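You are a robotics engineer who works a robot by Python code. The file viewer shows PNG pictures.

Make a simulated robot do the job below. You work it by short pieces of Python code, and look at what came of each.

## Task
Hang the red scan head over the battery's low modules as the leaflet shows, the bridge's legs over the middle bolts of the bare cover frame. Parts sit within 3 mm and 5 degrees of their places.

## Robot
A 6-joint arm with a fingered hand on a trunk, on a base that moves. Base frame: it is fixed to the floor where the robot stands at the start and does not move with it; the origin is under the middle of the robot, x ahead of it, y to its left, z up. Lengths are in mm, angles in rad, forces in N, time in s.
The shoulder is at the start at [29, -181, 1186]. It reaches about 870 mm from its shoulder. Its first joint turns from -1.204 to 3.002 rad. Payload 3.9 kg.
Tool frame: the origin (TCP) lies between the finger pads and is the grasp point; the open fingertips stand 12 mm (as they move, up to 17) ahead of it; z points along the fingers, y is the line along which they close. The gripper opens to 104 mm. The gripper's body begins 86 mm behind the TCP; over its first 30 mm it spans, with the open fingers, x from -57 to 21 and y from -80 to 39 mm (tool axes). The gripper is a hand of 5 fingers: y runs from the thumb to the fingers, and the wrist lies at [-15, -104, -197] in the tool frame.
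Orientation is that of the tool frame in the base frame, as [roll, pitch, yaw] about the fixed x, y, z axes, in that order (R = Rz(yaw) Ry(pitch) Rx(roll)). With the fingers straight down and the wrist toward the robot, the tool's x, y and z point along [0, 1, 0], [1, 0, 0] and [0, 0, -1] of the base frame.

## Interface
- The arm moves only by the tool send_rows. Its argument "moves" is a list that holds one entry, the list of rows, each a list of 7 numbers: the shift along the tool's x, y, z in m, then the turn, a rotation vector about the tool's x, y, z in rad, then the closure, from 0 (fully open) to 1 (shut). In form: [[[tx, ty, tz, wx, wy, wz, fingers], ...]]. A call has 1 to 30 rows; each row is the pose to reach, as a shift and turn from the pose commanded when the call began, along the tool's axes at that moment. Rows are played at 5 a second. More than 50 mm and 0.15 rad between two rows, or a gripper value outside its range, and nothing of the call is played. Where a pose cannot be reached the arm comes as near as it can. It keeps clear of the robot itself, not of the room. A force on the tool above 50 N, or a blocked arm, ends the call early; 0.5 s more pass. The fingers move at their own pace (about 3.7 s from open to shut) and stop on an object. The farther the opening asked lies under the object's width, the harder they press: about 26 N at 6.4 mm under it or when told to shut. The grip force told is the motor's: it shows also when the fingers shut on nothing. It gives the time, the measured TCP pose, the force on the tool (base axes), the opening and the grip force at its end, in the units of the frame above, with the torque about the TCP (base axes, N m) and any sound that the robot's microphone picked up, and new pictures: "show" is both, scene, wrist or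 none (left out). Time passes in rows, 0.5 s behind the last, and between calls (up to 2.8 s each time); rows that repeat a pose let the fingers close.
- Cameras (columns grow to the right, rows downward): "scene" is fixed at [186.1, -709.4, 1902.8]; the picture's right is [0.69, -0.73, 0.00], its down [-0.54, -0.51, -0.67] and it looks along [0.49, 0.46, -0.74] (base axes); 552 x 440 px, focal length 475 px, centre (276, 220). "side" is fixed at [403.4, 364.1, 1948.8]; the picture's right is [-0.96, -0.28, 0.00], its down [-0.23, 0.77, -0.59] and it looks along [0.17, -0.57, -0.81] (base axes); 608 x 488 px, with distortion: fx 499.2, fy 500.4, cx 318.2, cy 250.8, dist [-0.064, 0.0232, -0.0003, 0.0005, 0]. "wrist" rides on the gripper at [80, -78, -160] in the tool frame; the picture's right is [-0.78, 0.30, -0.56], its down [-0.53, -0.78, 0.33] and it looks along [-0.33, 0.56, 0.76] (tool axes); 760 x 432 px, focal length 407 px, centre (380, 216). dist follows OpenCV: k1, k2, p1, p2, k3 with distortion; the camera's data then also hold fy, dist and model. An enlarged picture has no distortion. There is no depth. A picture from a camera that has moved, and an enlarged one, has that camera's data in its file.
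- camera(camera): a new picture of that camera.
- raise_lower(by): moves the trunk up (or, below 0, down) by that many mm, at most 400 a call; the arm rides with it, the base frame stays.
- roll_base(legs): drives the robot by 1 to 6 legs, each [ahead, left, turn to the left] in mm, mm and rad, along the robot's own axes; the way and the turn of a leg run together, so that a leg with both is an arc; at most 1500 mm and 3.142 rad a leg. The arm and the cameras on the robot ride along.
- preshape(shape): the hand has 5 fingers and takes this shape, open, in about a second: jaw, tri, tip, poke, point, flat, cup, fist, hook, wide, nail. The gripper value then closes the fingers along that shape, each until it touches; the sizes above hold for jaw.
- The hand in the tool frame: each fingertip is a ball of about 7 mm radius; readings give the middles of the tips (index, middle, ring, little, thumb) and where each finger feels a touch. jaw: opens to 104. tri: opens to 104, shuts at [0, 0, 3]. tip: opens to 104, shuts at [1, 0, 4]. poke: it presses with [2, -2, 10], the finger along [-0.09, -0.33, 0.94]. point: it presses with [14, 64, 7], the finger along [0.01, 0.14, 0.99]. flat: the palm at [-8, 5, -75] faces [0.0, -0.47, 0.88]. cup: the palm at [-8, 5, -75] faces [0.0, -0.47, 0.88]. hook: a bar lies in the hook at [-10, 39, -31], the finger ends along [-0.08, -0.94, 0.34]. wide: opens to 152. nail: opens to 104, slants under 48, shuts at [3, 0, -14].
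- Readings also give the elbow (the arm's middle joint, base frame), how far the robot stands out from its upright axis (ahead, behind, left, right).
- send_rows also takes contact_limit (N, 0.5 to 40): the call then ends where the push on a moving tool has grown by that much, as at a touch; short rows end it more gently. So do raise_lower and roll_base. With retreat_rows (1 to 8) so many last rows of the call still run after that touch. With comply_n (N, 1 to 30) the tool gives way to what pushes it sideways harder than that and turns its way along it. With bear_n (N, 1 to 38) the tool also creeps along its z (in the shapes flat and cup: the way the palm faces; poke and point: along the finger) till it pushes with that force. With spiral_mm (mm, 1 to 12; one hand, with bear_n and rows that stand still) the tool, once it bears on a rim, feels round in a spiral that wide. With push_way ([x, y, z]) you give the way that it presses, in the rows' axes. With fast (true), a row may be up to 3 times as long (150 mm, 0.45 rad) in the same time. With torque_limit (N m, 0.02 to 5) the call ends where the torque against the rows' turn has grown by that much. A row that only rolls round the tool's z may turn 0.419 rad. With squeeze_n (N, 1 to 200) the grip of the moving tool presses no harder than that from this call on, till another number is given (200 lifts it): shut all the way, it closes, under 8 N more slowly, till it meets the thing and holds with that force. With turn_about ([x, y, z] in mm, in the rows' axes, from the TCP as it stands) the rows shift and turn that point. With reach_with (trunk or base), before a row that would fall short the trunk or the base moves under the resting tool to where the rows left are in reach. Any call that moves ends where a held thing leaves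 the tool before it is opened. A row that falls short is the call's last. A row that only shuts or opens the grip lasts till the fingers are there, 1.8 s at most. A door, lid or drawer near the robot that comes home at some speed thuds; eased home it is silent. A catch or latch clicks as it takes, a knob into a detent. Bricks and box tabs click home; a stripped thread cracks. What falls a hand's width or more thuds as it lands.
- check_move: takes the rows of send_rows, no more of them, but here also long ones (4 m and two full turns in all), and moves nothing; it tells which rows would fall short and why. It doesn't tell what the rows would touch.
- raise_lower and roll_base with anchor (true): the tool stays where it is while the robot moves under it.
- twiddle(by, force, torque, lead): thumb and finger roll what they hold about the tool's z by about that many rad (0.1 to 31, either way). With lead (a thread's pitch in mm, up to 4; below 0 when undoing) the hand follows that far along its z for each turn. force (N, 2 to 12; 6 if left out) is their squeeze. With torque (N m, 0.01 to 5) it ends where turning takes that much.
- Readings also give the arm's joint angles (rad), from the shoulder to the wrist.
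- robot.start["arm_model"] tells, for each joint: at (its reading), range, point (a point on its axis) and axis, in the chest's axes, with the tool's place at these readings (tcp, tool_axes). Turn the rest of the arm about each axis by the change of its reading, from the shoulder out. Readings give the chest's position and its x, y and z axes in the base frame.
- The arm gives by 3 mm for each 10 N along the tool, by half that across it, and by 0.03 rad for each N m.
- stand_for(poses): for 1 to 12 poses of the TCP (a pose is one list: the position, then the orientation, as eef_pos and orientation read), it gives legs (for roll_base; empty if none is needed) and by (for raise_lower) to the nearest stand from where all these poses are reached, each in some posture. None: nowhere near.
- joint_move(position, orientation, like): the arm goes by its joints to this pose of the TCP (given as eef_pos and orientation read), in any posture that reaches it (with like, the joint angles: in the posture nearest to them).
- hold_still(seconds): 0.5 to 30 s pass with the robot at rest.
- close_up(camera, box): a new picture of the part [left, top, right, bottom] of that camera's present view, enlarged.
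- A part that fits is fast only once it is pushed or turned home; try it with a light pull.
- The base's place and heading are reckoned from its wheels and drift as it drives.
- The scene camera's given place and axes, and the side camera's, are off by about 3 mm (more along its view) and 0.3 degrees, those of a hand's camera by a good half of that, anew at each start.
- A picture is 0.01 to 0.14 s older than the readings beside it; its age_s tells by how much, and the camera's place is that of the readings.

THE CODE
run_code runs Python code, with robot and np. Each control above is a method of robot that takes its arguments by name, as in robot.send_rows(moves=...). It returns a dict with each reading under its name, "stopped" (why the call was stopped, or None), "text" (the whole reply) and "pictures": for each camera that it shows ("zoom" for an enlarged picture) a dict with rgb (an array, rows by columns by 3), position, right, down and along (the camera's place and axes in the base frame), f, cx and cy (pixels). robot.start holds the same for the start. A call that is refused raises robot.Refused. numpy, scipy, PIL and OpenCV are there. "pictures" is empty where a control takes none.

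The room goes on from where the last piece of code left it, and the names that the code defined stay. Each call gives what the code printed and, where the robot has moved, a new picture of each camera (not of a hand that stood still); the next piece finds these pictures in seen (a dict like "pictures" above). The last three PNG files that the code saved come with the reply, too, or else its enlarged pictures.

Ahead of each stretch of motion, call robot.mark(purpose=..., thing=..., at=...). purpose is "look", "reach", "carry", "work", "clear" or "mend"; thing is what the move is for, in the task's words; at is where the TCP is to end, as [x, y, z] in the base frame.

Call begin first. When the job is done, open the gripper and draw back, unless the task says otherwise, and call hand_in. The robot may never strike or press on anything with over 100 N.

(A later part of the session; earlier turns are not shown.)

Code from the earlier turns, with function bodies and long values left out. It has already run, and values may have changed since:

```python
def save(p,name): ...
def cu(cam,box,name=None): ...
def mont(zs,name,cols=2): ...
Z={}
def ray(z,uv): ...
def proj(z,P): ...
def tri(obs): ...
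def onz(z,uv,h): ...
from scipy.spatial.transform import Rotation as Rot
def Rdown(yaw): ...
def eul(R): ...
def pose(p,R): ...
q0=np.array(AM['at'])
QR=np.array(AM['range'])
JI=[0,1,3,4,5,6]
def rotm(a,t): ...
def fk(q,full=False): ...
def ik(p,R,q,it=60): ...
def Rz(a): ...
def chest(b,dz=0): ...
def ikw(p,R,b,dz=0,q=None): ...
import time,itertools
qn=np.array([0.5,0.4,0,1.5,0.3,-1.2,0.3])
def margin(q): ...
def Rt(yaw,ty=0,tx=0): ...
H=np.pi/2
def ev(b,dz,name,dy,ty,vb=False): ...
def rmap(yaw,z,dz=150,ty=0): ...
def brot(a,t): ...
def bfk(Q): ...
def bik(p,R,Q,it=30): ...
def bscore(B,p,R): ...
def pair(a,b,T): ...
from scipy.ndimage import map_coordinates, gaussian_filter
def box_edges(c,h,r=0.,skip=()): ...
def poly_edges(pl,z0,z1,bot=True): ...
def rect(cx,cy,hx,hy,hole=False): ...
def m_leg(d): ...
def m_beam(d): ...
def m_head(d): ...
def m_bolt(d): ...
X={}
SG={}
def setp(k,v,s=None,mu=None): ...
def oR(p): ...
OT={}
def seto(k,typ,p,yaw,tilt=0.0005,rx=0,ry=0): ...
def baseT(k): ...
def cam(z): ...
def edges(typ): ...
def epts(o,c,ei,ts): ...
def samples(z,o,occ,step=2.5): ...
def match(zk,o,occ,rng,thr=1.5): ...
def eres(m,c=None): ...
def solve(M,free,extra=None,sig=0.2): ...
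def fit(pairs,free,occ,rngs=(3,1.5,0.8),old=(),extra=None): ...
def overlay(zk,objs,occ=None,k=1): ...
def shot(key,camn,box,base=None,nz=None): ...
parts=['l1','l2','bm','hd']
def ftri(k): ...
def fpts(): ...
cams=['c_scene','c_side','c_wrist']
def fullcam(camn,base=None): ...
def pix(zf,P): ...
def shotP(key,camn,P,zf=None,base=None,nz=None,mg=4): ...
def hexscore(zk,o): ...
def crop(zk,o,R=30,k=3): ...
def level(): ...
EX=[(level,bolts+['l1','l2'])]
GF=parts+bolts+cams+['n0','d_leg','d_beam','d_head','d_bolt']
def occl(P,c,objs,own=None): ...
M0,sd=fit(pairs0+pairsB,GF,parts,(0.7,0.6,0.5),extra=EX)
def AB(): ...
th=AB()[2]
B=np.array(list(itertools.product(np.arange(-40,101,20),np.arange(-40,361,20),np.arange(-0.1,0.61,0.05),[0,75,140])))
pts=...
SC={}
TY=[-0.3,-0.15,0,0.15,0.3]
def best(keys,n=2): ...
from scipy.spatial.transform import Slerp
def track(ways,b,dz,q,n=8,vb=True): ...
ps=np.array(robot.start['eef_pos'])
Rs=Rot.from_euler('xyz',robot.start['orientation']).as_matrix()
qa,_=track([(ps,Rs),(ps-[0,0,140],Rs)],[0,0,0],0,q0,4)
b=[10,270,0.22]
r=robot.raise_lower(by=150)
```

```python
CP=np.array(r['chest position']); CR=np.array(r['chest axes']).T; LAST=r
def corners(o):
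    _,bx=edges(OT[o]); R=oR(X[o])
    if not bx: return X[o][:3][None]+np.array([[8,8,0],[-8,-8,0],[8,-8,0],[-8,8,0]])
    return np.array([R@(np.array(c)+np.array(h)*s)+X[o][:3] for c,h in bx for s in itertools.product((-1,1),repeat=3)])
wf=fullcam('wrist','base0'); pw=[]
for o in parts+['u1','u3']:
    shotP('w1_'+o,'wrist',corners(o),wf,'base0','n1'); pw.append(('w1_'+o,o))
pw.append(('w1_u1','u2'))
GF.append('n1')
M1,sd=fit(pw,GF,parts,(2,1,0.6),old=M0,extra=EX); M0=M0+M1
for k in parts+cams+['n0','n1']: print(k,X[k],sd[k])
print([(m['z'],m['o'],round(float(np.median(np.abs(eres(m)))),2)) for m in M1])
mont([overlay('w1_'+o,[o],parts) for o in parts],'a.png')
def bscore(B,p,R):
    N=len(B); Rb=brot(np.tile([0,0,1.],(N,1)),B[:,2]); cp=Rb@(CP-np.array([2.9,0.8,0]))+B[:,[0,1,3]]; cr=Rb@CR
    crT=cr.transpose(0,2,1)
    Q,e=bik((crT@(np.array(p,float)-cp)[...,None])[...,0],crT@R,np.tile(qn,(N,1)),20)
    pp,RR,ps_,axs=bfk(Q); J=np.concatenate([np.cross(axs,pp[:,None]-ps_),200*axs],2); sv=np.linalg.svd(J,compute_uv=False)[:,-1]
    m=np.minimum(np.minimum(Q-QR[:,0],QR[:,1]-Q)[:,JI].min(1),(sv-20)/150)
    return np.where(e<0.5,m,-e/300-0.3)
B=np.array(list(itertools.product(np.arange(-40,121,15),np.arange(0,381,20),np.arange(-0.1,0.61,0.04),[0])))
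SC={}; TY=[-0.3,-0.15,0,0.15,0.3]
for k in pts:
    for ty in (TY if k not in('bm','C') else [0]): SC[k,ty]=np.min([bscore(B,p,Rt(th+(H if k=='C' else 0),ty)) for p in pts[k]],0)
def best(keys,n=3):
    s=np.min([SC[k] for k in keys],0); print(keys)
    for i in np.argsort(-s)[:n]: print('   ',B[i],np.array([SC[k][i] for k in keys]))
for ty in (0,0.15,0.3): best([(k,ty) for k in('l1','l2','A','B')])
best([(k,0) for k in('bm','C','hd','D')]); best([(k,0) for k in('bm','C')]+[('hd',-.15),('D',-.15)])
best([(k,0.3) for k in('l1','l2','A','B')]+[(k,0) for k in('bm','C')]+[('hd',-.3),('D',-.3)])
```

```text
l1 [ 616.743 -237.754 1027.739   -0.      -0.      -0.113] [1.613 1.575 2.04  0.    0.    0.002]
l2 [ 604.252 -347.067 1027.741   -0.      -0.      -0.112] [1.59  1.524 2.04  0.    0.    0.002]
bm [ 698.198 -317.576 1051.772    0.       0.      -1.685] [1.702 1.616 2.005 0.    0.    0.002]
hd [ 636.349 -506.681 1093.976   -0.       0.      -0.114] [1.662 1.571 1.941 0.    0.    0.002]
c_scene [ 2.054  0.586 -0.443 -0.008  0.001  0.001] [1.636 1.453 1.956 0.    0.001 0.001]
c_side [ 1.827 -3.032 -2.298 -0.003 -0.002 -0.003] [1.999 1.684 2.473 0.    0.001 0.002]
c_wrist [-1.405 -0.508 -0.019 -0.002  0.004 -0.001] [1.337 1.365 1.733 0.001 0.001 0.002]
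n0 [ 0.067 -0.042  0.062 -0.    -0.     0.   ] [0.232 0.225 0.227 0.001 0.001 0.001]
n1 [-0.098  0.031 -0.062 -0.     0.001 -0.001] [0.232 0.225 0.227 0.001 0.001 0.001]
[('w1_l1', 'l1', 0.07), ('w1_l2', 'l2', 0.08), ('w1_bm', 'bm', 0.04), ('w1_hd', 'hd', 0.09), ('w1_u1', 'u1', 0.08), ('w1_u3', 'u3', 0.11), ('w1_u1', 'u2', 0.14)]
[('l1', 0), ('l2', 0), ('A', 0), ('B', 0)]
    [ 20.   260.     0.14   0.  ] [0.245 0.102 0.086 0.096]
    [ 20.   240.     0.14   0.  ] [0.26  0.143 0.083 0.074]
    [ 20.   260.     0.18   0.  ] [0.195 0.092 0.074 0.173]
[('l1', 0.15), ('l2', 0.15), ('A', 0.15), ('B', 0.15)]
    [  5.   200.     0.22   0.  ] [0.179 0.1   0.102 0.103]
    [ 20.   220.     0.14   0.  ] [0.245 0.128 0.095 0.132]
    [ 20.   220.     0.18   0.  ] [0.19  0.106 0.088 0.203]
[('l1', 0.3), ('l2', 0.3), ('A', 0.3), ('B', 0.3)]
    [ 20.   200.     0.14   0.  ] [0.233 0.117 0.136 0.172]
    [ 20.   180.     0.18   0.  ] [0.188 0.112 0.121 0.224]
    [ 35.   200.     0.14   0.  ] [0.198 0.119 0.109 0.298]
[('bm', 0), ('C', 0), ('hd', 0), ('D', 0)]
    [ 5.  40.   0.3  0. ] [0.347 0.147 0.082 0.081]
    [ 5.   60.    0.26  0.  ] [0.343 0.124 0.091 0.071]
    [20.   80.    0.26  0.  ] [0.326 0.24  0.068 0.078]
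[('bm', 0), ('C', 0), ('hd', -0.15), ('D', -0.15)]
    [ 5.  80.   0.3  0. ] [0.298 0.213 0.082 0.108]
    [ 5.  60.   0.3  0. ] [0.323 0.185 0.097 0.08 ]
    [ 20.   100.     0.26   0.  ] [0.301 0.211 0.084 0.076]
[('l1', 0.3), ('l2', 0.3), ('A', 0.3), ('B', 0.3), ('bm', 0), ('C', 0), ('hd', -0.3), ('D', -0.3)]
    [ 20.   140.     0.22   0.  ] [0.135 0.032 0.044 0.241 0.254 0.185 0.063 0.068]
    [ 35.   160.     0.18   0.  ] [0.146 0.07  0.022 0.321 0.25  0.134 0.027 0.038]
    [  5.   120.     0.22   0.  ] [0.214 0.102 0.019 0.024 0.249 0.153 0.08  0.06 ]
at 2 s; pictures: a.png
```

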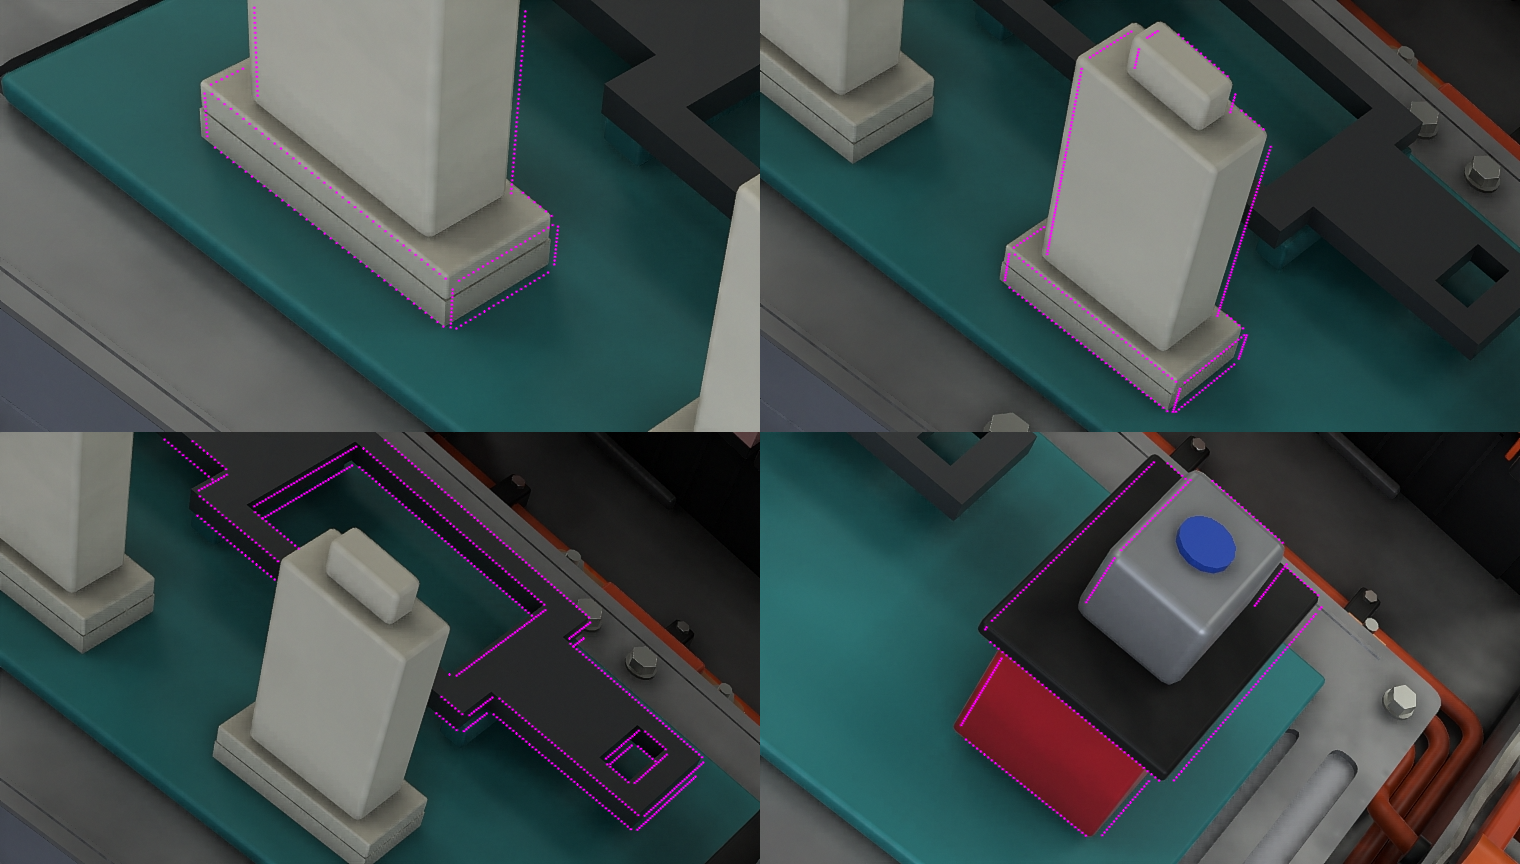

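```python
M0=[m for m in M0 if not m['z'].startswith('w1')]
def coarse(zk,o,occ,rng):
    z=Z[zk]; ei,ts,uv,T,sc=samples(z,o,occ)
    if len(ei)<8: return None
    sg=max(1,0.3*sc); g=gaussian_filter(z['rgb'].astype(float),(sg,sg,0)); gy,gx=np.gradient(g,axis=(0,1)); h,w=g.shape[:2]
    Nn=np.stack([-T[:,1],T[:,0]],1); s=np.arange(-rng*sc,rng*sc+.1,max(1,0.3*sc)); S=np.stack(np.meshgrid(s,s),-1).reshape(-1,2)
    p=np.clip((uv[None]+S[:,None]).round().astype(int),0,[w-1,h-1]); a=gx[p[...,1],p[...,0]];b=gy[p[...,1],p[...,0]]
    gn=np.sqrt(((a*Nn[:,0,None]+b*Nn[:,1,None])**2).mean(-1)); gt=np.sqrt(((a*T[:,0,None]+b*T[:,1,None])**2).mean(-1))
    v=np.sqrt(np.maximum(gn-2*gt,0)).mean(1); sh=S[v.argmax()]
    cnt=np.bincount(ei)[ei]
    return dict(z=zk,o=o,ei=ei,ts=ts,q=uv+sh,n=Nn,sc=sc,w=1/np.sqrt(1+cnt/4),sh=sh/sc)
def cfit(pairs,free,occ,rng=5,vb=True):
    M=[m for m in (coarse(z,o,occ,rng) for z,o in pairs) if m]
    if vb: print([(m['z'],m['o'],m['sh'].round(1).tolist()) for m in M])
    solve(M,free,None,1.0); solve(M,free,None,0.3)
for k in('n0','n1'): SG[k]=np.array([.4]*3+[.002]*3)
cfit(pw,['n1'],parts)
M1,sd=fit(pw,GF,parts,(1,0.6),old=M0,extra=EX); M0=M0+M1
np.set_printoptions(precision=4)
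for k in parts+cams+['n0','n1']: print(k,X[k],sd[k])
mont([overlay('w1_'+o,[o],parts) for o in parts],'a.png')
def rows_from(pc,Rc,ways,g):
    out=[]
    for i,(p,R) in enumerate(ways):
        out.append([float(v) for v in np.r_[Rc.T@(np.array(p,float)-pc)/1000,Rot.from_matrix(Rc.T@R).as_rotvec(),g[i] if hasattr(g,'__len__') else g]])
    return out
def torel(p,R,b): return Rz(-b[2])@(np.array(p,float)-[b[0],b[1],0])+[2.9,0.8,0],Rz(-b[2])@R
for b,ty in (([22,255,0.15],0),([20,220,0.16],0.15)):
  print(b,ty)
  for k in ('l1','l2','A','B'):
    for p in pts[k]:
        q,e=ikw(p,Rt(th,ty),b,0,qn); pr,Rr=torel(p,Rt(th,ty),b)
        print(k,p,q.round(2),round(e,1),robot.stand_for(poses=[pose(pr,Rr)])['text'].replace('\n',' '))
```

```text
[('w1_l1', 'l1', [-1.4, -1.1]), ('w1_l2', 'l2', [-1.6, -1.3]), ('w1_bm', 'bm', [-1.6, -1.2]), ('w1_hd', 'hd', [-1.8, -1.5]), ('w1_u1', 'u1', [-1.4, -1.1]), ('w1_u3', 'u3', [-1.6, -1.6]), ('w1_u1', 'u2', [-1.4, -1.1])]
l1 [ 616.3834 -237.4493 1028.5622   -0.0001   -0.       -0.1137] [1.6452 1.5889 2.1185 0.0004 0.0004 0.0025]
l2 [ 603.891  -346.4151 1028.5938   -0.        0.       -0.112 ] [1.6217 1.5323 2.1183 0.0004 0.0004 0.0024]
bm [ 697.6139 -317.0271 1052.6526    0.0001    0.       -1.6849] [1.7504 1.6298 2.0781 0.0004 0.0005 0.002 ]
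hd [ 635.8709 -505.635  1094.7175   -0.0001    0.       -0.1143] [1.7023 1.5874 2.0052 0.0004 0.0005 0.0022]
c_scene [ 0.9025  0.2321  1.5178 -0.008   0.0017  0.001 ] [1.6492 1.4554 2.015  0.0004 0.0014 0.0015]
c_side [ 2.1479 -3.5149 -0.6695 -0.0032 -0.0021 -0.0032] [2.0318 1.7159 2.5751 0.0004 0.0013 0.0016]
c_wrist [-1.1222 -0.5625  0.0234 -0.0017  0.003  -0.0009] [1.3396 1.3718 1.7361 0.0016 0.0014 0.0018]
n0 [-0.561  -0.7115  0.1525 -0.0001  0.0001  0.0001] [0.3417 0.3335 0.3319 0.0013 0.0013 0.0013]
n1 [ 0.4989  0.6803 -0.1521 -0.0007  0.0013 -0.0005] [0.3425 0.3322 0.3317 0.0013 0.0013 0.0013]
[22, 255, 0.15] 0
l1 [616, -236, 1115] [ 0.6   0.89  0.    1.41  0.74 -1.42  0.11] 0.0 legs: [[0.0, -75.0, 0.0]] by: 0.0
l1 [616, -236, 1150] [ 0.68  0.89  0.    1.41  0.73 -1.5   0.1 ] 0.0 legs: [[0.0, -75.0, 0.0]] by: 0.0
l2 [604, -345, 1115] [ 0.81  0.96  0.    0.98  0.81 -1.33 -0.24] 0.0 legs: [[0.0, -150.0, 0.0]] by: 0.0
l2 [604, -345, 1150] [ 0.9   0.96  0.    0.97  0.77 -1.41 -0.25] 0.0 legs: [[0.0, -150.0, 0.0]] by: 0.0
A [570, 145, 1042] [ 0.46 -0.23  0.    1.81 -0.38 -1.62  0.15] 0.0 legs: [] by: -100.0
A [570, 145, 1100] [ 0.58 -0.24  0.    1.84 -0.4  -1.77  0.11] 0.0 legs: [[-75.0, 0.0, 0.0]] by: 0.0
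A [575, 30, 1140] [ 0.62  0.19  0.    1.94  0.04 -1.93  0.23] 0.0 legs: [] by: 0.0
B [778, 121, 1042] [ 1.13 -0.02  0.    0.56 -0.2  -1.06  0.32] 0.0 legs: [[150.0, 0.0, 0.0]] by: 0.0
B [778, 121, 1100] [ 1.17 -0.02  0.    0.65 -0.19 -1.2   0.29] 0.0 legs: [[150.0, 0.0, 0.0]] by: 0.0
[20, 220, 0.16] 0.15
l1 [616, -236, 1115] [ 0.54  0.93  0.    1.47  0.9  -1.39  0.23] 0.0 legs: [[0.0, -75.0, 0.0]] by: 0.0
l1 [616, -236, 1150] [ 0.62  0.94  0.    1.47  0.9  -1.47  0.23] 0.0 legs: [[0.0, -75.0, 0.0]] by: 0.0
l2 [604, -345, 1115] [ 0.72  1.01  0.    1.06  0.99 -1.34 -0.12] 0.0 legs: [[0.0, -150.0, 0.0]] by: 0.0
l2 [604, -345, 1150] [ 0.81  1.01  0.    1.06  0.96 -1.42 -0.11] 0.0 legs: [[0.0, -150.0, 0.0]] by: 0.0
A [570, 145, 1042] [ 0.45 -0.24  0.    1.83 -0.29 -1.61  0.24] 0.0 legs: [] by: -100.0
A [570, 145, 1100] [ 0.56 -0.26  0.    1.87 -0.31 -1.76  0.22] 0.0 legs: [] by: -100.0
A [575, 30, 1140] [ 0.6   0.19  0.    1.98  0.15 -1.92  0.37] 0.0 legs: [] by: 0.0
B [778, 121, 1042] [ 1.1  -0.02  0.    0.62 -0.08 -1.06  0.35] 0.0 legs: [[150.0, 0.0, 0.0]] by: 0.0
B [778, 121, 1100] [ 1.15 -0.02  0.    0.71 -0.07 -1.2   0.34] 0.0 legs: [[150.0, 0.0, 0.0]] by: 0.0
at 2 s; pictures: scene, wrist, side, a.png
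```

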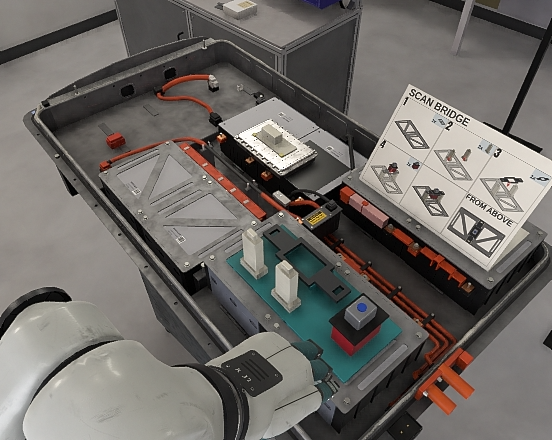

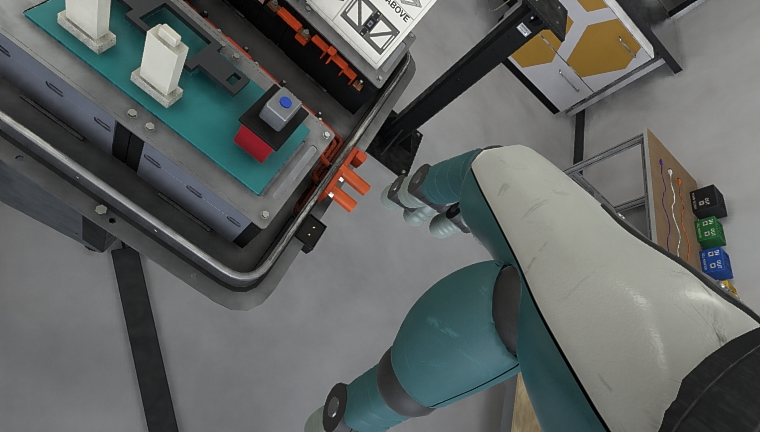

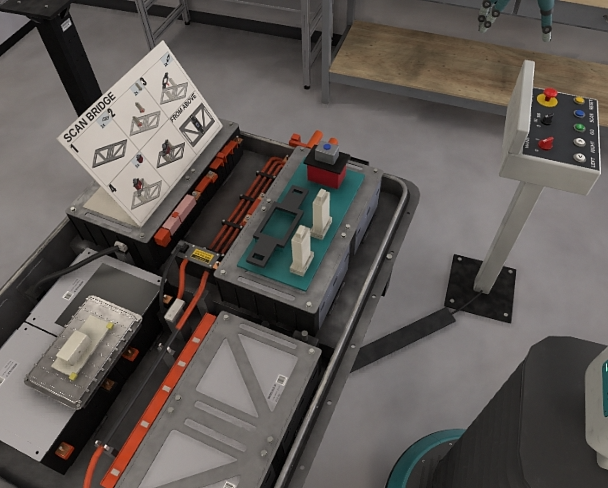

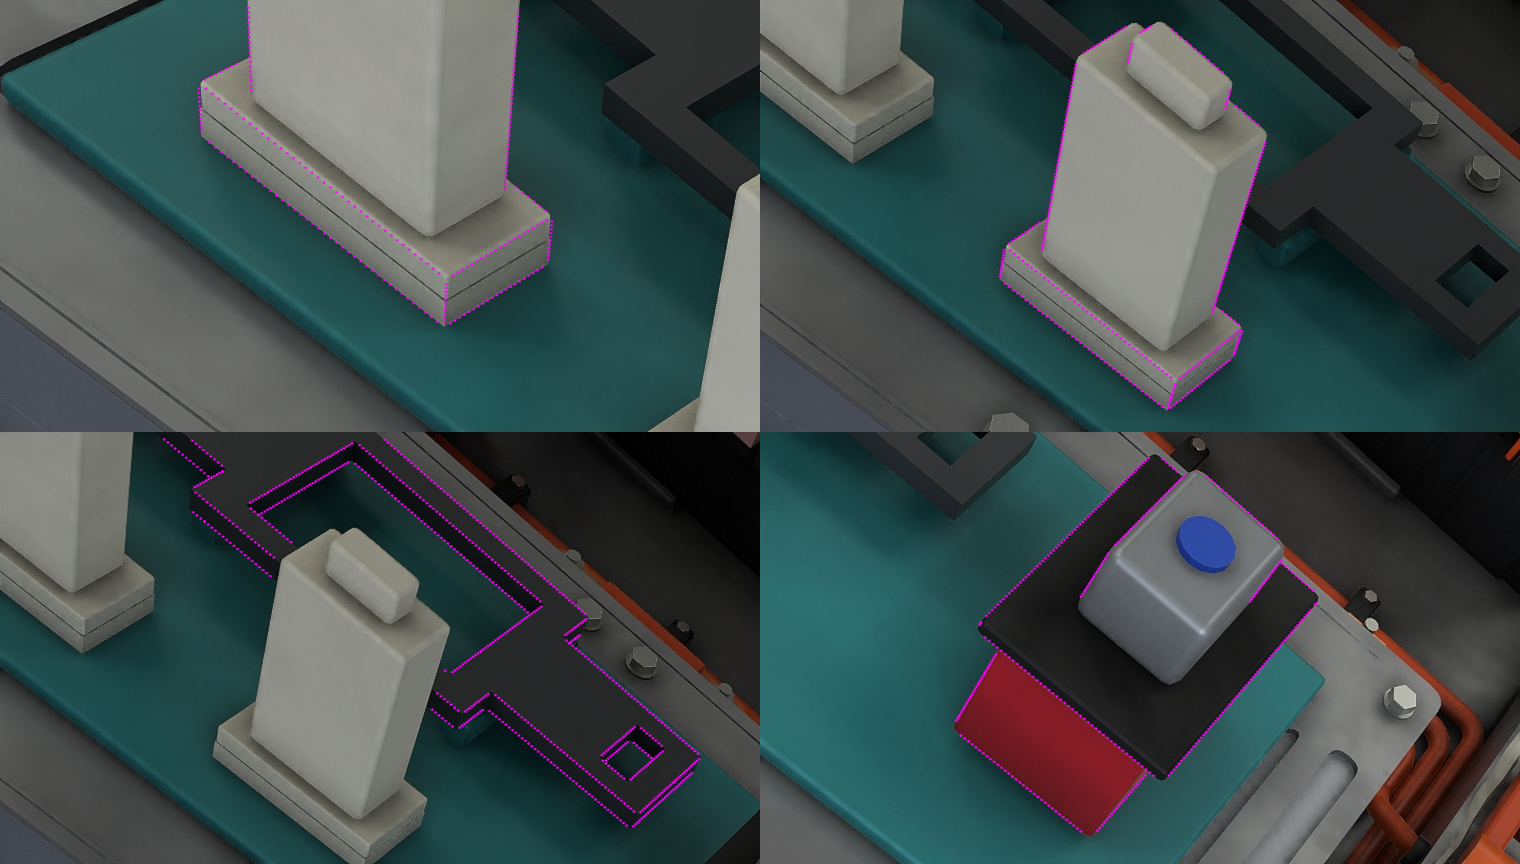

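```python
pc=np.array(LAST['eef_pos']); Rc=Rot.from_euler('xyz',LAST['orientation']).as_matrix(); qc=np.array(LAST['joint angles'])
print(CR@fk(qc)[0]+CP,pc)
def jpath(q1,n=8):
    out=[]
    for t in np.linspace(0,1,n+1)[1:]:
        p,R=fk(qc*(1-t)+q1*t); out.append((CR@p+CP,CR@R))
    return out
b=[22,255,0.15]; ty=0
q1,_=ikw([616,-236,1190],Rt(th,ty),b,0,qn)
w=jpath(q1)
for p,R in w: print(p.round(),np.round(eul(R),2))
seq=[[616,-236,1115],[616,-236,1150],[778,121,1100],[778,121,1042],[778,121,1100],[604,-345,1190],[604,-345,1115],[604,-345,1150],[575,30,1140],[570,145,1100],[570,145,1042]]
print(robot.check_move(moves=[rows_from(pc,Rc,w+[torel(p,Rt(th,ty),b) for p in seq],0)])['text'])
for p in seq: print(p,robot.check_move(moves=[rows_from(pc,Rc,[torel(p,Rt(th,ty),b)],0)])['text'].split('\n')[0])
```

```text
[ 297.2819 -576.2551 1451.4741] [ 297.9 -582.2 1448.6]
[ 320. -601. 1419.] [ 3.13 -0.    1.53]
[ 344. -619. 1384.] [ 3.12 -0.01  1.49]
[ 371. -630. 1349.] [ 3.11 -0.01  1.46]
[ 399. -633. 1313.] [ 3.11 -0.01  1.42]
[ 429. -629. 1279.] [ 3.12 -0.01  1.39]
[ 459. -618. 1246.] [ 3.12 -0.01  1.36]
[ 488. -599. 1216.] [ 3.13 -0.01  1.33]
[ 517. -573. 1190.] [3.14 0.   1.31]
would fall short: row 19 (row 19: the arm would meet the robot's body; short by 58.0 mm and 0.0 rad; the last pose is in reach with the trunk moved by -100.0 mm; with reach_with the robot looks for a place from which the rows are in reach)
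fingertips at the last pose, as now bent (base frame): [[585.0, -199.0, 1040.0], [581.0, -215.0, 1039.0], [577.0, -232.0, 1043.0], [571.0, -246.0, 1062.0], [470.0, -174.0, 1041.0]]
[616, -236, 1115] would fall short: row 1 (row 1: the arm can't take that pose from this posture; short by 340.0 mm and 0.227 rad; another posture of the arm reaches the last pose; with reach_with the robot looks for a place from which the rows are in reach)
[616, -236, 1150] would fall short: row 1 (row 1: the arm can't take that pose from this posture; short by 301.0 mm and 0.209 rad; another posture of the arm reaches the last pose; with reach_with the robot looks for a place from which the rows are in reach)
[778, 121, 1100] would fall short: row 1 (row 1: joint 2 at its end (1 is at the shoulder); short by 275.0 mm and 0.122 rad; another posture of the arm reaches the last pose; with reach_with the robot looks for a place from which the rows are in reach)
[778, 121, 1042] would fall short: row 1 (row 1: joint 2 at its end (1 is at the shoulder); short by 257.0 mm and 0.087 rad; another posture of the arm reaches the last pose; with reach_with the robot looks for a place from which the rows are in reach)
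[778, 121, 1100] would fall short: row 1 (row 1: joint 2 at its end (1 is at the shoulder); short by 275.0 mm and 0.122 rad; another posture of the arm reaches the last pose; with reach_with the robot looks for a place from which the rows are in reach)
[604, -345, 1190] every row is in reach
[604, -345, 1115] would fall short: row 1 (row 1: the arm can't take that pose from this posture; short by 332.0 mm and 0.209 rad; another posture of the arm reaches the last pose; with reach_with the robot looks for a place from which the rows are in reach)
[604, -345, 1150] would fall short: row 1 (row 1: the arm can't take that pose from this posture; short by 287.0 mm and 0.192 rad; another posture of the arm reaches the last pose; with reach_with the robot looks for a place from which the rows are in reach)
[575, 30, 1140] would fall short: row 1 (row 1: the arm can't take that pose from this posture; short by 415.0 mm and 0.227 rad; another posture of the arm reaches the last pose; with reach_with the robot looks for a place from which the rows are in reach)
[570, 145, 1100] would fall short: row 1 (row 1: the arm can't take that pose from this posture; short by 519.0 mm and 0.244 rad; the last pose is in reach with the trunk moved by -50.0 mm; with reach_with the robot looks for a place from which the rows are in reach)
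[570, 145, 1042] would fall short: row 1 (row 1: the arm can't take that pose from this posture; short by 563.0 mm and 0.244 rad; the last pose is in reach with the trunk moved by -100.0 mm; with reach_with the robot looks for a place from which the rows are in reach)
at 2 s; pictures: scene, wrist, side
```

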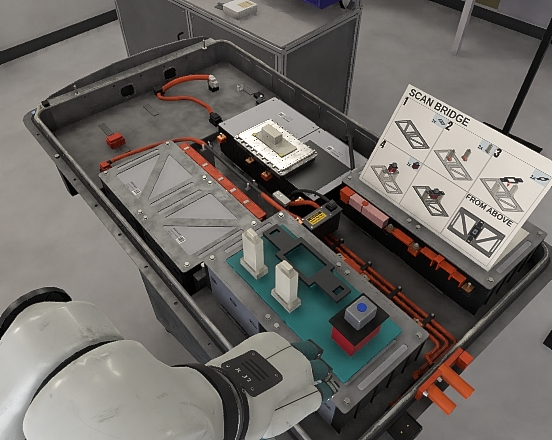

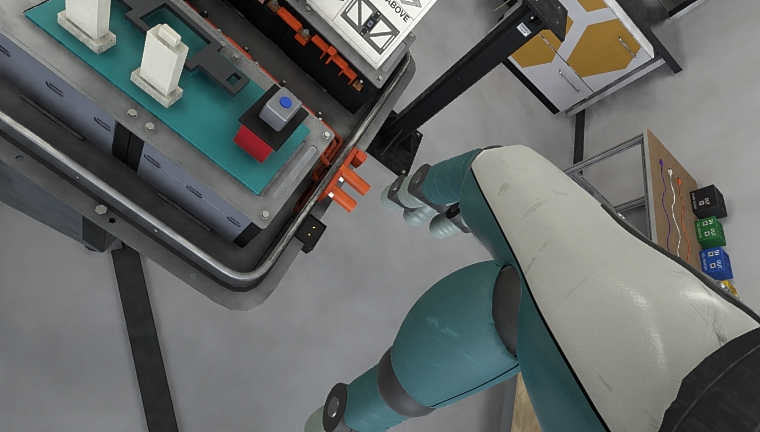

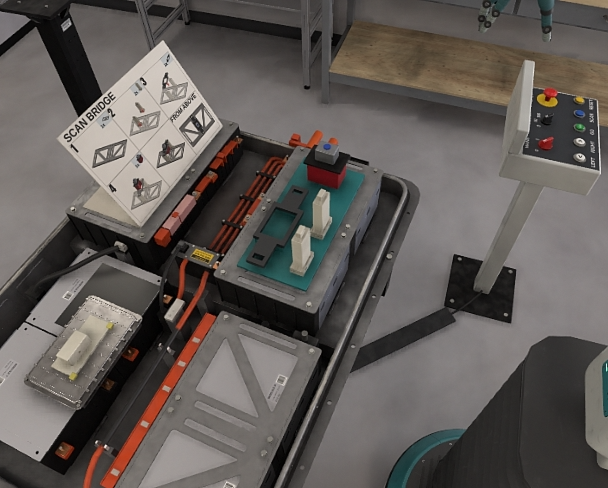

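```python
def chk(b,ways):
    q1,_=ikw(ways[0][0],ways[0][1],b,0,qn)
    t=robot.check_move(moves=[rows_from(pc,Rc,jpath(q1)+[torel(p,R,b) for p,R in ways],0)])['text'].split('\n')[0]
    return 'ok' if t.startswith('every') else t[18:130]
t=time.time()
for b,ty in [([0,280,0.2],0),([10,300,0.2],0),([0,280,0.26],0),([-15,270,0.3],0),([20,310,0.14],0),([0,250,0.25],0.15),([10,270,0.2],0.15),([10,240,0.2],0.3),([-10,230,0.27],0.3)]:
    R=Rt(th,ty); s=[]
    for sq in ([[616,-236,1190],[570,145,1100],[570,145,1035]],[[616,-236,1190],[560,157,1100],[560,157,1035]],[[616,-236,1190],[788,121,1100],[788,121,1035]],[[616,-236,1190],[610,-355,1180],[610,-355,1110]]):
        s.append(chk(b,[(p,R) for p in sq]))
    print(b,ty,s); print('     ',[ikw(p,R,b,0,qn)[0].round(2).tolist() for p in ([570,145,1040],[778,121,1040],[604,-345,1115])])
print(time.time()-t)
```

```text
[0, 280, 0.2] 0 ['ok', 'ok', 'row 11 (row 11: the arm is stretched; short by 54.0 mm and 0.0 rad; the last pose is in reach with the trunk mov', 'row 10, 11 (row 10: the arm is stretched; short by 13.0 mm and 0.0 rad; no clear posture reaches the last pose f']
      [[0.47, -0.05, 0.0, 1.79, -0.24, -1.64, 0.23], [1.25, 0.08, 0.0, 0.29, -0.16, -0.92, 0.3], [1.14, 0.93, 0.0, 0.52, 0.65, -1.24, -0.5]]
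[10, 300, 0.2] 0 ['ok', 'ok', 'ok', 'row 10, 11 (row 10: the arm is stretched; short by 23.0 mm and 0.0 rad; no clear posture reaches the last pose f']
      [[0.43, 0.01, 0.0, 1.85, -0.18, -1.66, 0.24], [1.13, 0.11, 0.0, 0.55, -0.1, -1.05, 0.25], [1.38, 0.92, 0.0, 0.23, 0.53, -1.16, -0.66]]
[0, 280, 0.26] 0 ['ok', 'ok', 'ok', 'row 10, 11 (row 10: the arm is stretched; short by 4.0 mm and 0.0 rad; the last pose is in reach with the trunk ']
      [[0.43, 0.04, 0.0, 1.85, -0.19, -1.67, 0.29], [1.12, 0.14, 0.0, 0.56, -0.11, -1.06, 0.29], [0.93, 1.05, 0.0, 0.69, 0.82, -1.26, -0.4]]
[-15, 270, 0.3] 0 ['ok', 'ok', 'row 11 (row 11: the arm is stretched; short by 32.0 mm and 0.0 rad; the last pose is in reach with the trunk mov', 'row 10, 11 (row 10: the arm is stretched; short by 5.0 mm and 0.0 rad; no clear posture reaches the last pose fr']
      [[0.45, 0.07, 0.0, 1.82, -0.17, -1.66, 0.33], [1.2, 0.17, 0.0, 0.38, -0.13, -0.97, 0.31], [0.9, 1.08, 0.0, 0.69, 0.83, -1.25, -0.38]]
[20, 310, 0.14] 0 ['ok', 'ok', 'ok', 'row 10, 11 (row 10: the arm is stretched; short by 33.0 mm and 0.0 rad; no clear posture reaches the last pose f']
      [[0.44, -0.06, 0.0, 1.85, -0.21, -1.66, 0.18], [1.14, 0.06, 0.0, 0.53, -0.11, -1.04, 0.23], [1.26, 0.88, 0.0, 0.42, 0.6, -1.25, -0.63]]
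[0, 250, 0.25] 0.15 ['ok', 'ok', 'ok', 'ok']
      [[0.42, 0.01, 0.0, 1.87, -0.09, -1.64, 0.37], [1.1, 0.13, 0.0, 0.61, 0.02, -1.05, 0.31], [0.88, 1.06, 0.0, 0.76, 0.97, -1.31, -0.31]]
[10, 270, 0.2] 0.15 ['ok', 'ok', 'ok', 'row 10, 11 (row 10: the arm is stretched; short by 17.0 mm and 0.0 rad; no clear posture reaches the last pose f']
      [[0.42, -0.0, 0.0, 1.89, -0.08, -1.65, 0.33], [1.09, 0.11, 0.0, 0.63, 0.03, -1.06, 0.28], [1.28, 0.95, 0.0, 0.34, 0.7, -1.26, -0.56]]
[10, 240, 0.2] 0.3 ['ok', 'ok', 'ok', 'row 10, 11 (row 10: the arm is stretched; short by 10.0 mm and 0.0 rad; no clear posture reaches the last pose f']
      [[0.39, -0.01, 0.0, 1.91, 0.03, -1.6, 0.43], [1.06, 0.11, 0.0, 0.69, 0.16, -1.06, 0.31], [1.06, 0.99, 0.0, 0.59, 0.97, -1.36, -0.38]]
[-10, 230, 0.27] 0.3 ['ok', 'ok', 'ok', 'row 10, 11 (row 10: the arm is stretched; short by 10.0 mm and 0.0 rad; no clear posture reaches the last pose f']
      [[0.4, 0.08, 0.0, 1.89, 0.07, -1.58, 0.51], [1.11, 0.17, 0.0, 0.58, 0.17, -1.0, 0.32], [1.02, 1.05, 0.0, 0.58, 1.01, -1.34, -0.36]]
7.919747352600098
at 2 s; pictures: scene, wrist, side
```

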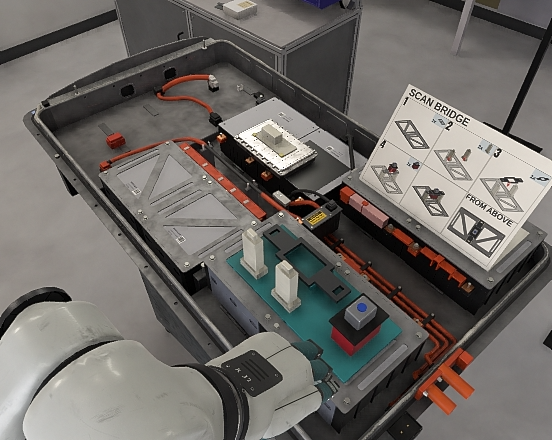

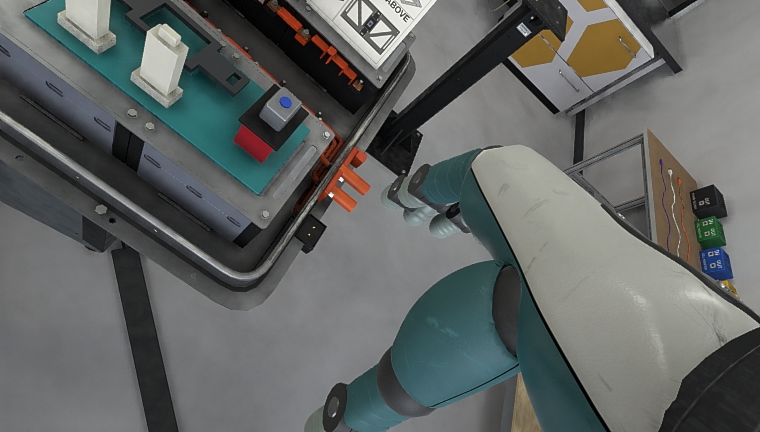

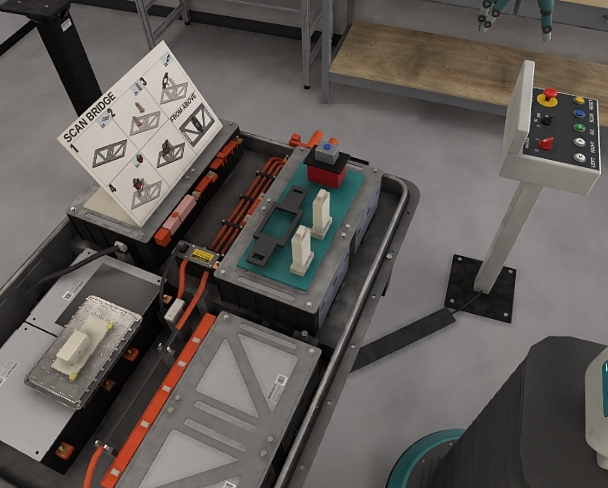

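```python
def smin(q):
    pp,RR,ps_,axs=fk(q,True); return np.linalg.svd(np.hstack([np.cross(axs,pp-ps_),200*axs]),compute_uv=False)[-1]
for b,ty in [([15,260,0.24],0),([10,250,0.26],0),([20,265,0.21],0),([10,240,0.28],0),([15,250,0.23],0),([10,240,0.25],0.1),([15,245,0.22],0.1)]:
    R=Rt(th,ty); s=[]
    for sq in ([[616,-236,1190],[570,145,1100],[570,145,1035]],[[616,-236,1190],[560,157,1100],[560,157,1035]],[[616,-236,1190],[788,121,1100],[788,121,1035]],[[616,-236,1190],[610,-355,1180],[610,-355,1110]],[[616,-236,1190],[592,-345,1180],[592,-345,1110],[604,-236,1110]]):
        s.append(chk(b,[(p,R) for p in sq]))
    qs=[ikw(p,R,b,0,qn)[0] for p in ([570,145,1040],[778,121,1040],[604,-345,1115])]
    print(b,ty,s); print('     ',[(q.round(2).tolist(),round(smin(q))) for q in qs])
```

```text
[15, 260, 0.24] 0 ['ok', 'ok', 'ok', 'ok', 'ok']
      [([0.43, -0.08, 0.0, 1.86, -0.29, -1.67, 0.24], 90), ([1.05, 0.09, 0.0, 0.69, -0.14, -1.13, 0.31], 53), ([0.62, 1.14, 0.0, 1.01, 1.0, -1.25, -0.18], 29)]
[10, 250, 0.26] 0 ['ok', 'ok', 'ok', 'ok', 'ok']
      [([0.43, -0.08, 0.0, 1.85, -0.3, -1.66, 0.26], 91), ([1.07, 0.09, 0.0, 0.67, -0.15, -1.12, 0.33], 50), ([0.53, 1.18, 0.0, 1.07, 1.06, -1.22, -0.11], 28)]
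[20, 265, 0.21] 0 ['ok', 'ok', 'ok', 'ok', 'ok']
      [([0.43, -0.11, 0.0, 1.86, -0.3, -1.66, 0.21], 90), ([1.06, 0.06, 0.0, 0.69, -0.15, -1.13, 0.3], 53), ([0.71, 1.08, 0.0, 0.97, 0.93, -1.28, -0.23], 31)]
[10, 240, 0.28] 0 ["row 5 (row 5: the arm can't take that pose from this posture; short by 20.0 mm and 0.017 rad; another posture of", "row 5 (row 5: the arm can't take that pose from this posture; short by 20.0 mm and 0.017 rad; another posture of", "row 5 (row 5: the arm can't take that pose from this posture; short by 20.0 mm and 0.017 rad; another posture of", "row 5 (row 5: the arm can't take that pose from this posture; short by 20.0 mm and 0.017 rad; another posture of", "row 5, 10, 11, 12 (row 5: the arm can't take that pose from this posture; short by 20.0 mm and 0.017 rad; the la"]
      [([0.43, -0.08, 0.0, 1.86, -0.32, -1.67, 0.27], 91), ([1.05, 0.1, 0.0, 0.7, -0.16, -1.13, 0.35], 54), ([-0.55, 1.88, 0.0, 1.13, 2.14, -0.56, -0.09], 12)]
[15, 250, 0.23] 0 ['ok', 'ok', 'ok', 'ok', 'ok']
      [([0.44, -0.13, 0.0, 1.84, -0.33, -1.65, 0.23], 92), ([1.07, 0.06, 0.0, 0.66, -0.17, -1.11, 0.33], 50), ([0.6, 1.13, 0.0, 1.07, 0.99, -1.26, -0.13], 32)]
[10, 240, 0.25] 0.1 ['ok', 'ok', 'ok', 'ok', 'ok']
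      [([0.42, -0.07, 0.0, 1.88, -0.21, -1.65, 0.32], 89), ([1.05, 0.1, 0.0, 0.7, -0.06, -1.11, 0.34], 53), ([0.6, 1.16, 0.0, 1.02, 1.11, -1.25, -0.13], 28)]
[15, 245, 0.22] 0.1 ['ok', 'ok', 'ok', 'ok', 'ok']
      [([0.42, -0.1, 0.0, 1.87, -0.22, -1.65, 0.29], 89), ([1.06, 0.07, 0.0, 0.7, -0.06, -1.11, 0.33], 53), ([0.69, 1.1, 0.0, 0.98, 1.04, -1.29, -0.18], 30)]
at 2 s; pictures: scene, wrist, side
```

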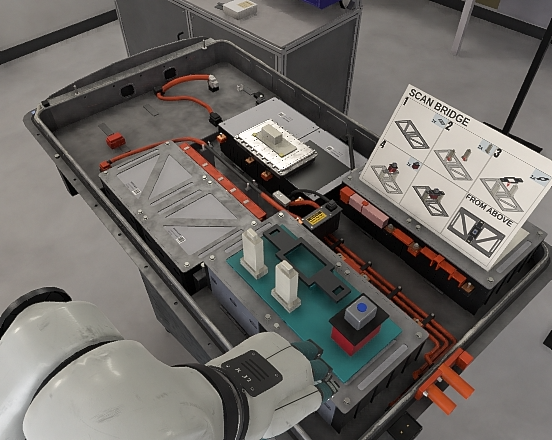

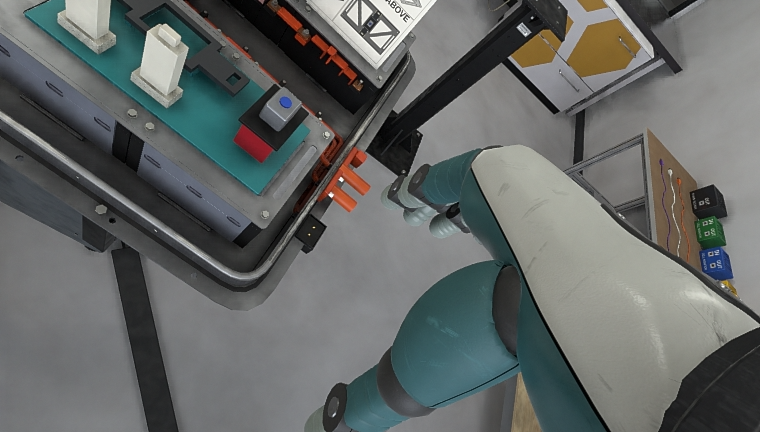

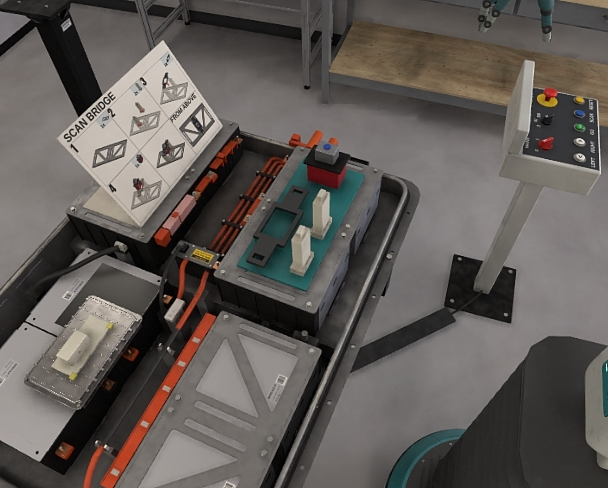

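```python
def drive_to(b):
    x,y,h=LAST['robot x, y, heading']; dt=b[2]-h
    d=Rz(-h-dt/2)@np.array([b[0]-x,b[1]-y,0])/np.sinc(dt/2/np.pi)
    return robot.roll_base(legs=[[float(d[0]),float(d[1]),float(dt)]])
robot.mark(purpose='reach',thing="bridge's first leg",at=[617,-236,1116])
LAST=drive_to([16,256,0.225]); print(LAST['text'])
```

```text
time_s: 4.6
eef_pos: [429.1, -238.0, 1451.9]
orientation: [3.139, 0.003, 1.794]
force: [0.7, -0.2, 0.2]
moment: [-0.01, 0.03, -0.01]
grip_width: 103.8
finger_force: 0.0
shape: jaw
fingertips: [[5.4, 57.7, 2.5], [-11.6, 58.5, 3.8], [-27.9, 59.7, 0.2], [-43.5, 56.4, -19.4], [0.4, -59.5, 2.4]]
joint angles: [0.616, 1.976, 0.0, 1.52, 1.974, -1.56, -0.051]
elbow: [79.2, -223.4, 1464.8]
trunk travel left (down, up): [-442.0, 15.0]
robot x, y, heading: [11.7, 257.5, 0.226]
stands out: [372.0, 306.0, 284.0, 641.0]
chest position: [-17.2, 249.8, 1340.6]
chest axes: [[0.9751, 0.2217, -0.0005], [-0.2217, 0.9751, 0.003], [0.0011, -0.0028, 1.0]]
at 5 s; pictures: scene, wrist, side
```

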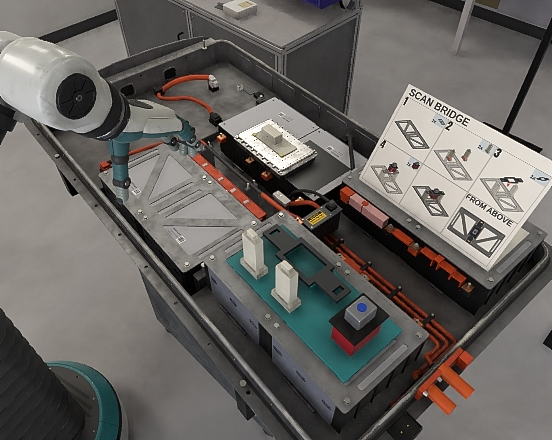

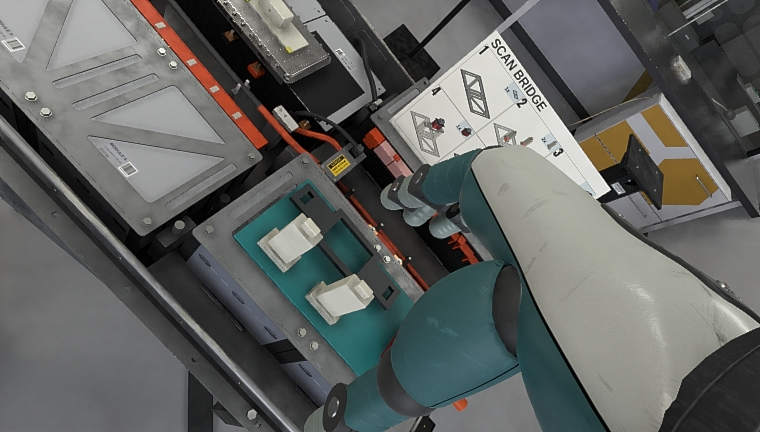

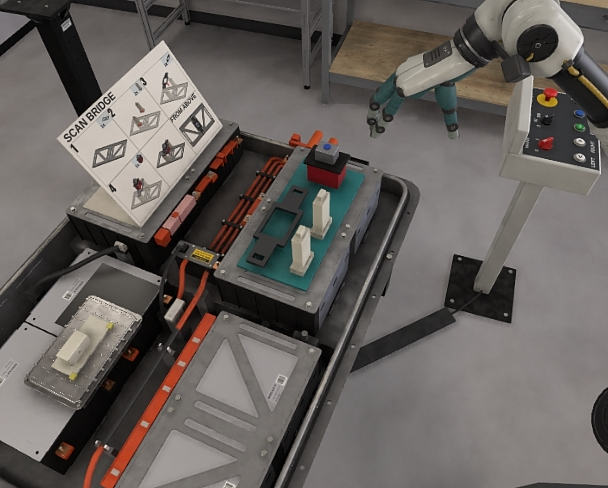

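```python
setp('base1',np.zeros(6),[8,8,2,0.002,0.002,0.01]); BASE='base1'
wf=fullcam('wrist',BASE); pw=[]
setp('n2',np.zeros(6),[.6]*3+[.0015]*3)
for k in('n0','n1'): SG[k]=np.array([.6]*3+[.0015]*3)
for o,os in dict(l1=['l1'],l2=['l2'],bm=['bm'],u1=['u1','u2'],bA1=['bA1','bA2'],bB1=['bB1','bB2'],k1=['k1'],k2=['k2'],k5=['k5']).items():
    shotP('w2_'+o,'wrist',np.vstack([corners(a) for a in os]),wf,BASE,'n2'); pw+=[('w2_'+o,a) for a in os]
cfit(pw[:3],['base1'],parts,12); cfit(pw,['base1','n2'],parts,4)
M1,sd=fit(pw,['base1','n2'],parts,(1,))
GF+=['base1','n2']
M1,sd=fit(pw,GF,parts,(0.8,0.5),old=M0,extra=EX); M0=M0+M1
for k in parts+cams+['n0','n1','n2','base1','d_leg']: print(k,X[k],sd[k])
print(AB()); print([(m['z'],m['o'],round(float(np.median(np.abs(eres(m)))),2)) for m in M1])
mont([overlay('w2_'+o,[a for z,a in pw if z=='w2_'+o],parts) for o in ('l1','bm','bA1','bB1')],'a.png')
```

```text
[('w2_l1', 'l1', [-1.2, -0.9]), ('w2_l2', 'l2', [-1.5, -0.6]), ('w2_bm', 'bm', [-0.9, -0.4])]
[('w2_l1', 'l1', [-0.1, -0.1]), ('w2_l2', 'l2', [-0.1, -0.1]), ('w2_bm', 'bm', [-0.3, -0.3]), ('w2_u1', 'u1', [-0.4, -0.1]), ('w2_u1', 'u2', [-0.4, -0.1]), ('w2_bA1', 'bA1', [-0.7, -0.7]), ('w2_bA1', 'bA2', [-0.7, -0.7]), ('w2_bB1', 'bB1', [-0.4, -1.0]), ('w2_bB1', 'bB2', [-0.4, -1.0]), ('w2_k1', 'k1', [-0.1, -0.4]), ('w2_k2', 'k2', [-0.4, -0.1]), ('w2_k5', 'k5', [-0.1, -0.1])]
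l1 [ 616.6642 -237.3568 1028.1321    0.        0.       -0.1136] [1.6776 1.5944 2.1789 0.0004 0.0004 0.0023]
l2 [ 604.1851 -346.4174 1028.1551    0.        0.0001   -0.1124] [1.6539 1.5356 2.1786 0.0004 0.0004 0.0023]
bm [ 697.9714 -316.9859 1052.2284    0.0001    0.       -1.6847] [1.7966 1.6295 2.1348 0.0003 0.0005 0.002 ]
hd [ 636.2044 -505.7593 1094.3352   -0.0001   -0.       -0.1142] [1.7389 1.5975 2.0571 0.0004 0.0005 0.0022]
c_scene [ 1.0212  0.2706  1.101  -0.0079  0.0017  0.0008] [1.6593 1.4607 2.0773 0.0004 0.0014 0.0015]
c_side [ 2.0216 -3.2825 -1.2605 -0.0032 -0.0022 -0.0033] [2.0323 1.7379 2.6629 0.0004 0.0012 0.0016]
c_wrist [-1.0906 -0.4805  0.0511 -0.002   0.0034 -0.0011] [1.3442 1.3804 1.741  0.0014 0.0012 0.0017]
n0 [-0.7573 -0.8861  0.1551 -0.0001  0.0001  0.0002] [0.4725 0.467  0.4637 0.001  0.001  0.001 ]
n1 [ 0.6148  0.8242 -0.1483 -0.0002  0.0009 -0.0003] [0.4727 0.4617 0.4591 0.001  0.001  0.001 ]
n2 [ 0.0067  0.0019 -0.0045 -0.0001 -0.0001 -0.0001] [0.5918 0.5962 0.5862 0.0013 0.0013 0.0014]
base1 [-0.1583 -0.8848  0.0731 -0.0002  0.0003  0.0027] [1.2975 1.5348 0.8341 0.0014 0.0013 0.0018]
d_leg [ 31.8447  59.8164  17.3303  23.9585  43.9674 109.9089  11.9145  23.8124  15.0818   2.2327] [0.1039 0.1732 0.098  0.1558 0.1611 0.3324 0.1551 0.1382 0.1265 0.1979]
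(array([569.6216, 143.1285, 961.5503]), array([777.7859, 119.3325, 961.5489]), np.float64(-0.11381950292566373), np.float64(209.51997099709575))
[('w2_l1', 'l1', 0.03), ('w2_l2', 'l2', 0.02), ('w2_bm', 'bm', 0.04), ('w2_u1', 'u1', 0.05), ('w2_u1', 'u2', 0.06), ('w2_bA1', 'bA1', 0.08), ('w2_bA1', 'bA2', 0.07), ('w2_bB1', 'bB1', 0.09), ('w2_bB1', 'bB2', 0.04), ('w2_k1', 'k1', 0.05), ('w2_k2', 'k2', 0.05), ('w2_k5', 'k5', 0.04)]
at 5 s; pictures: a.png
```

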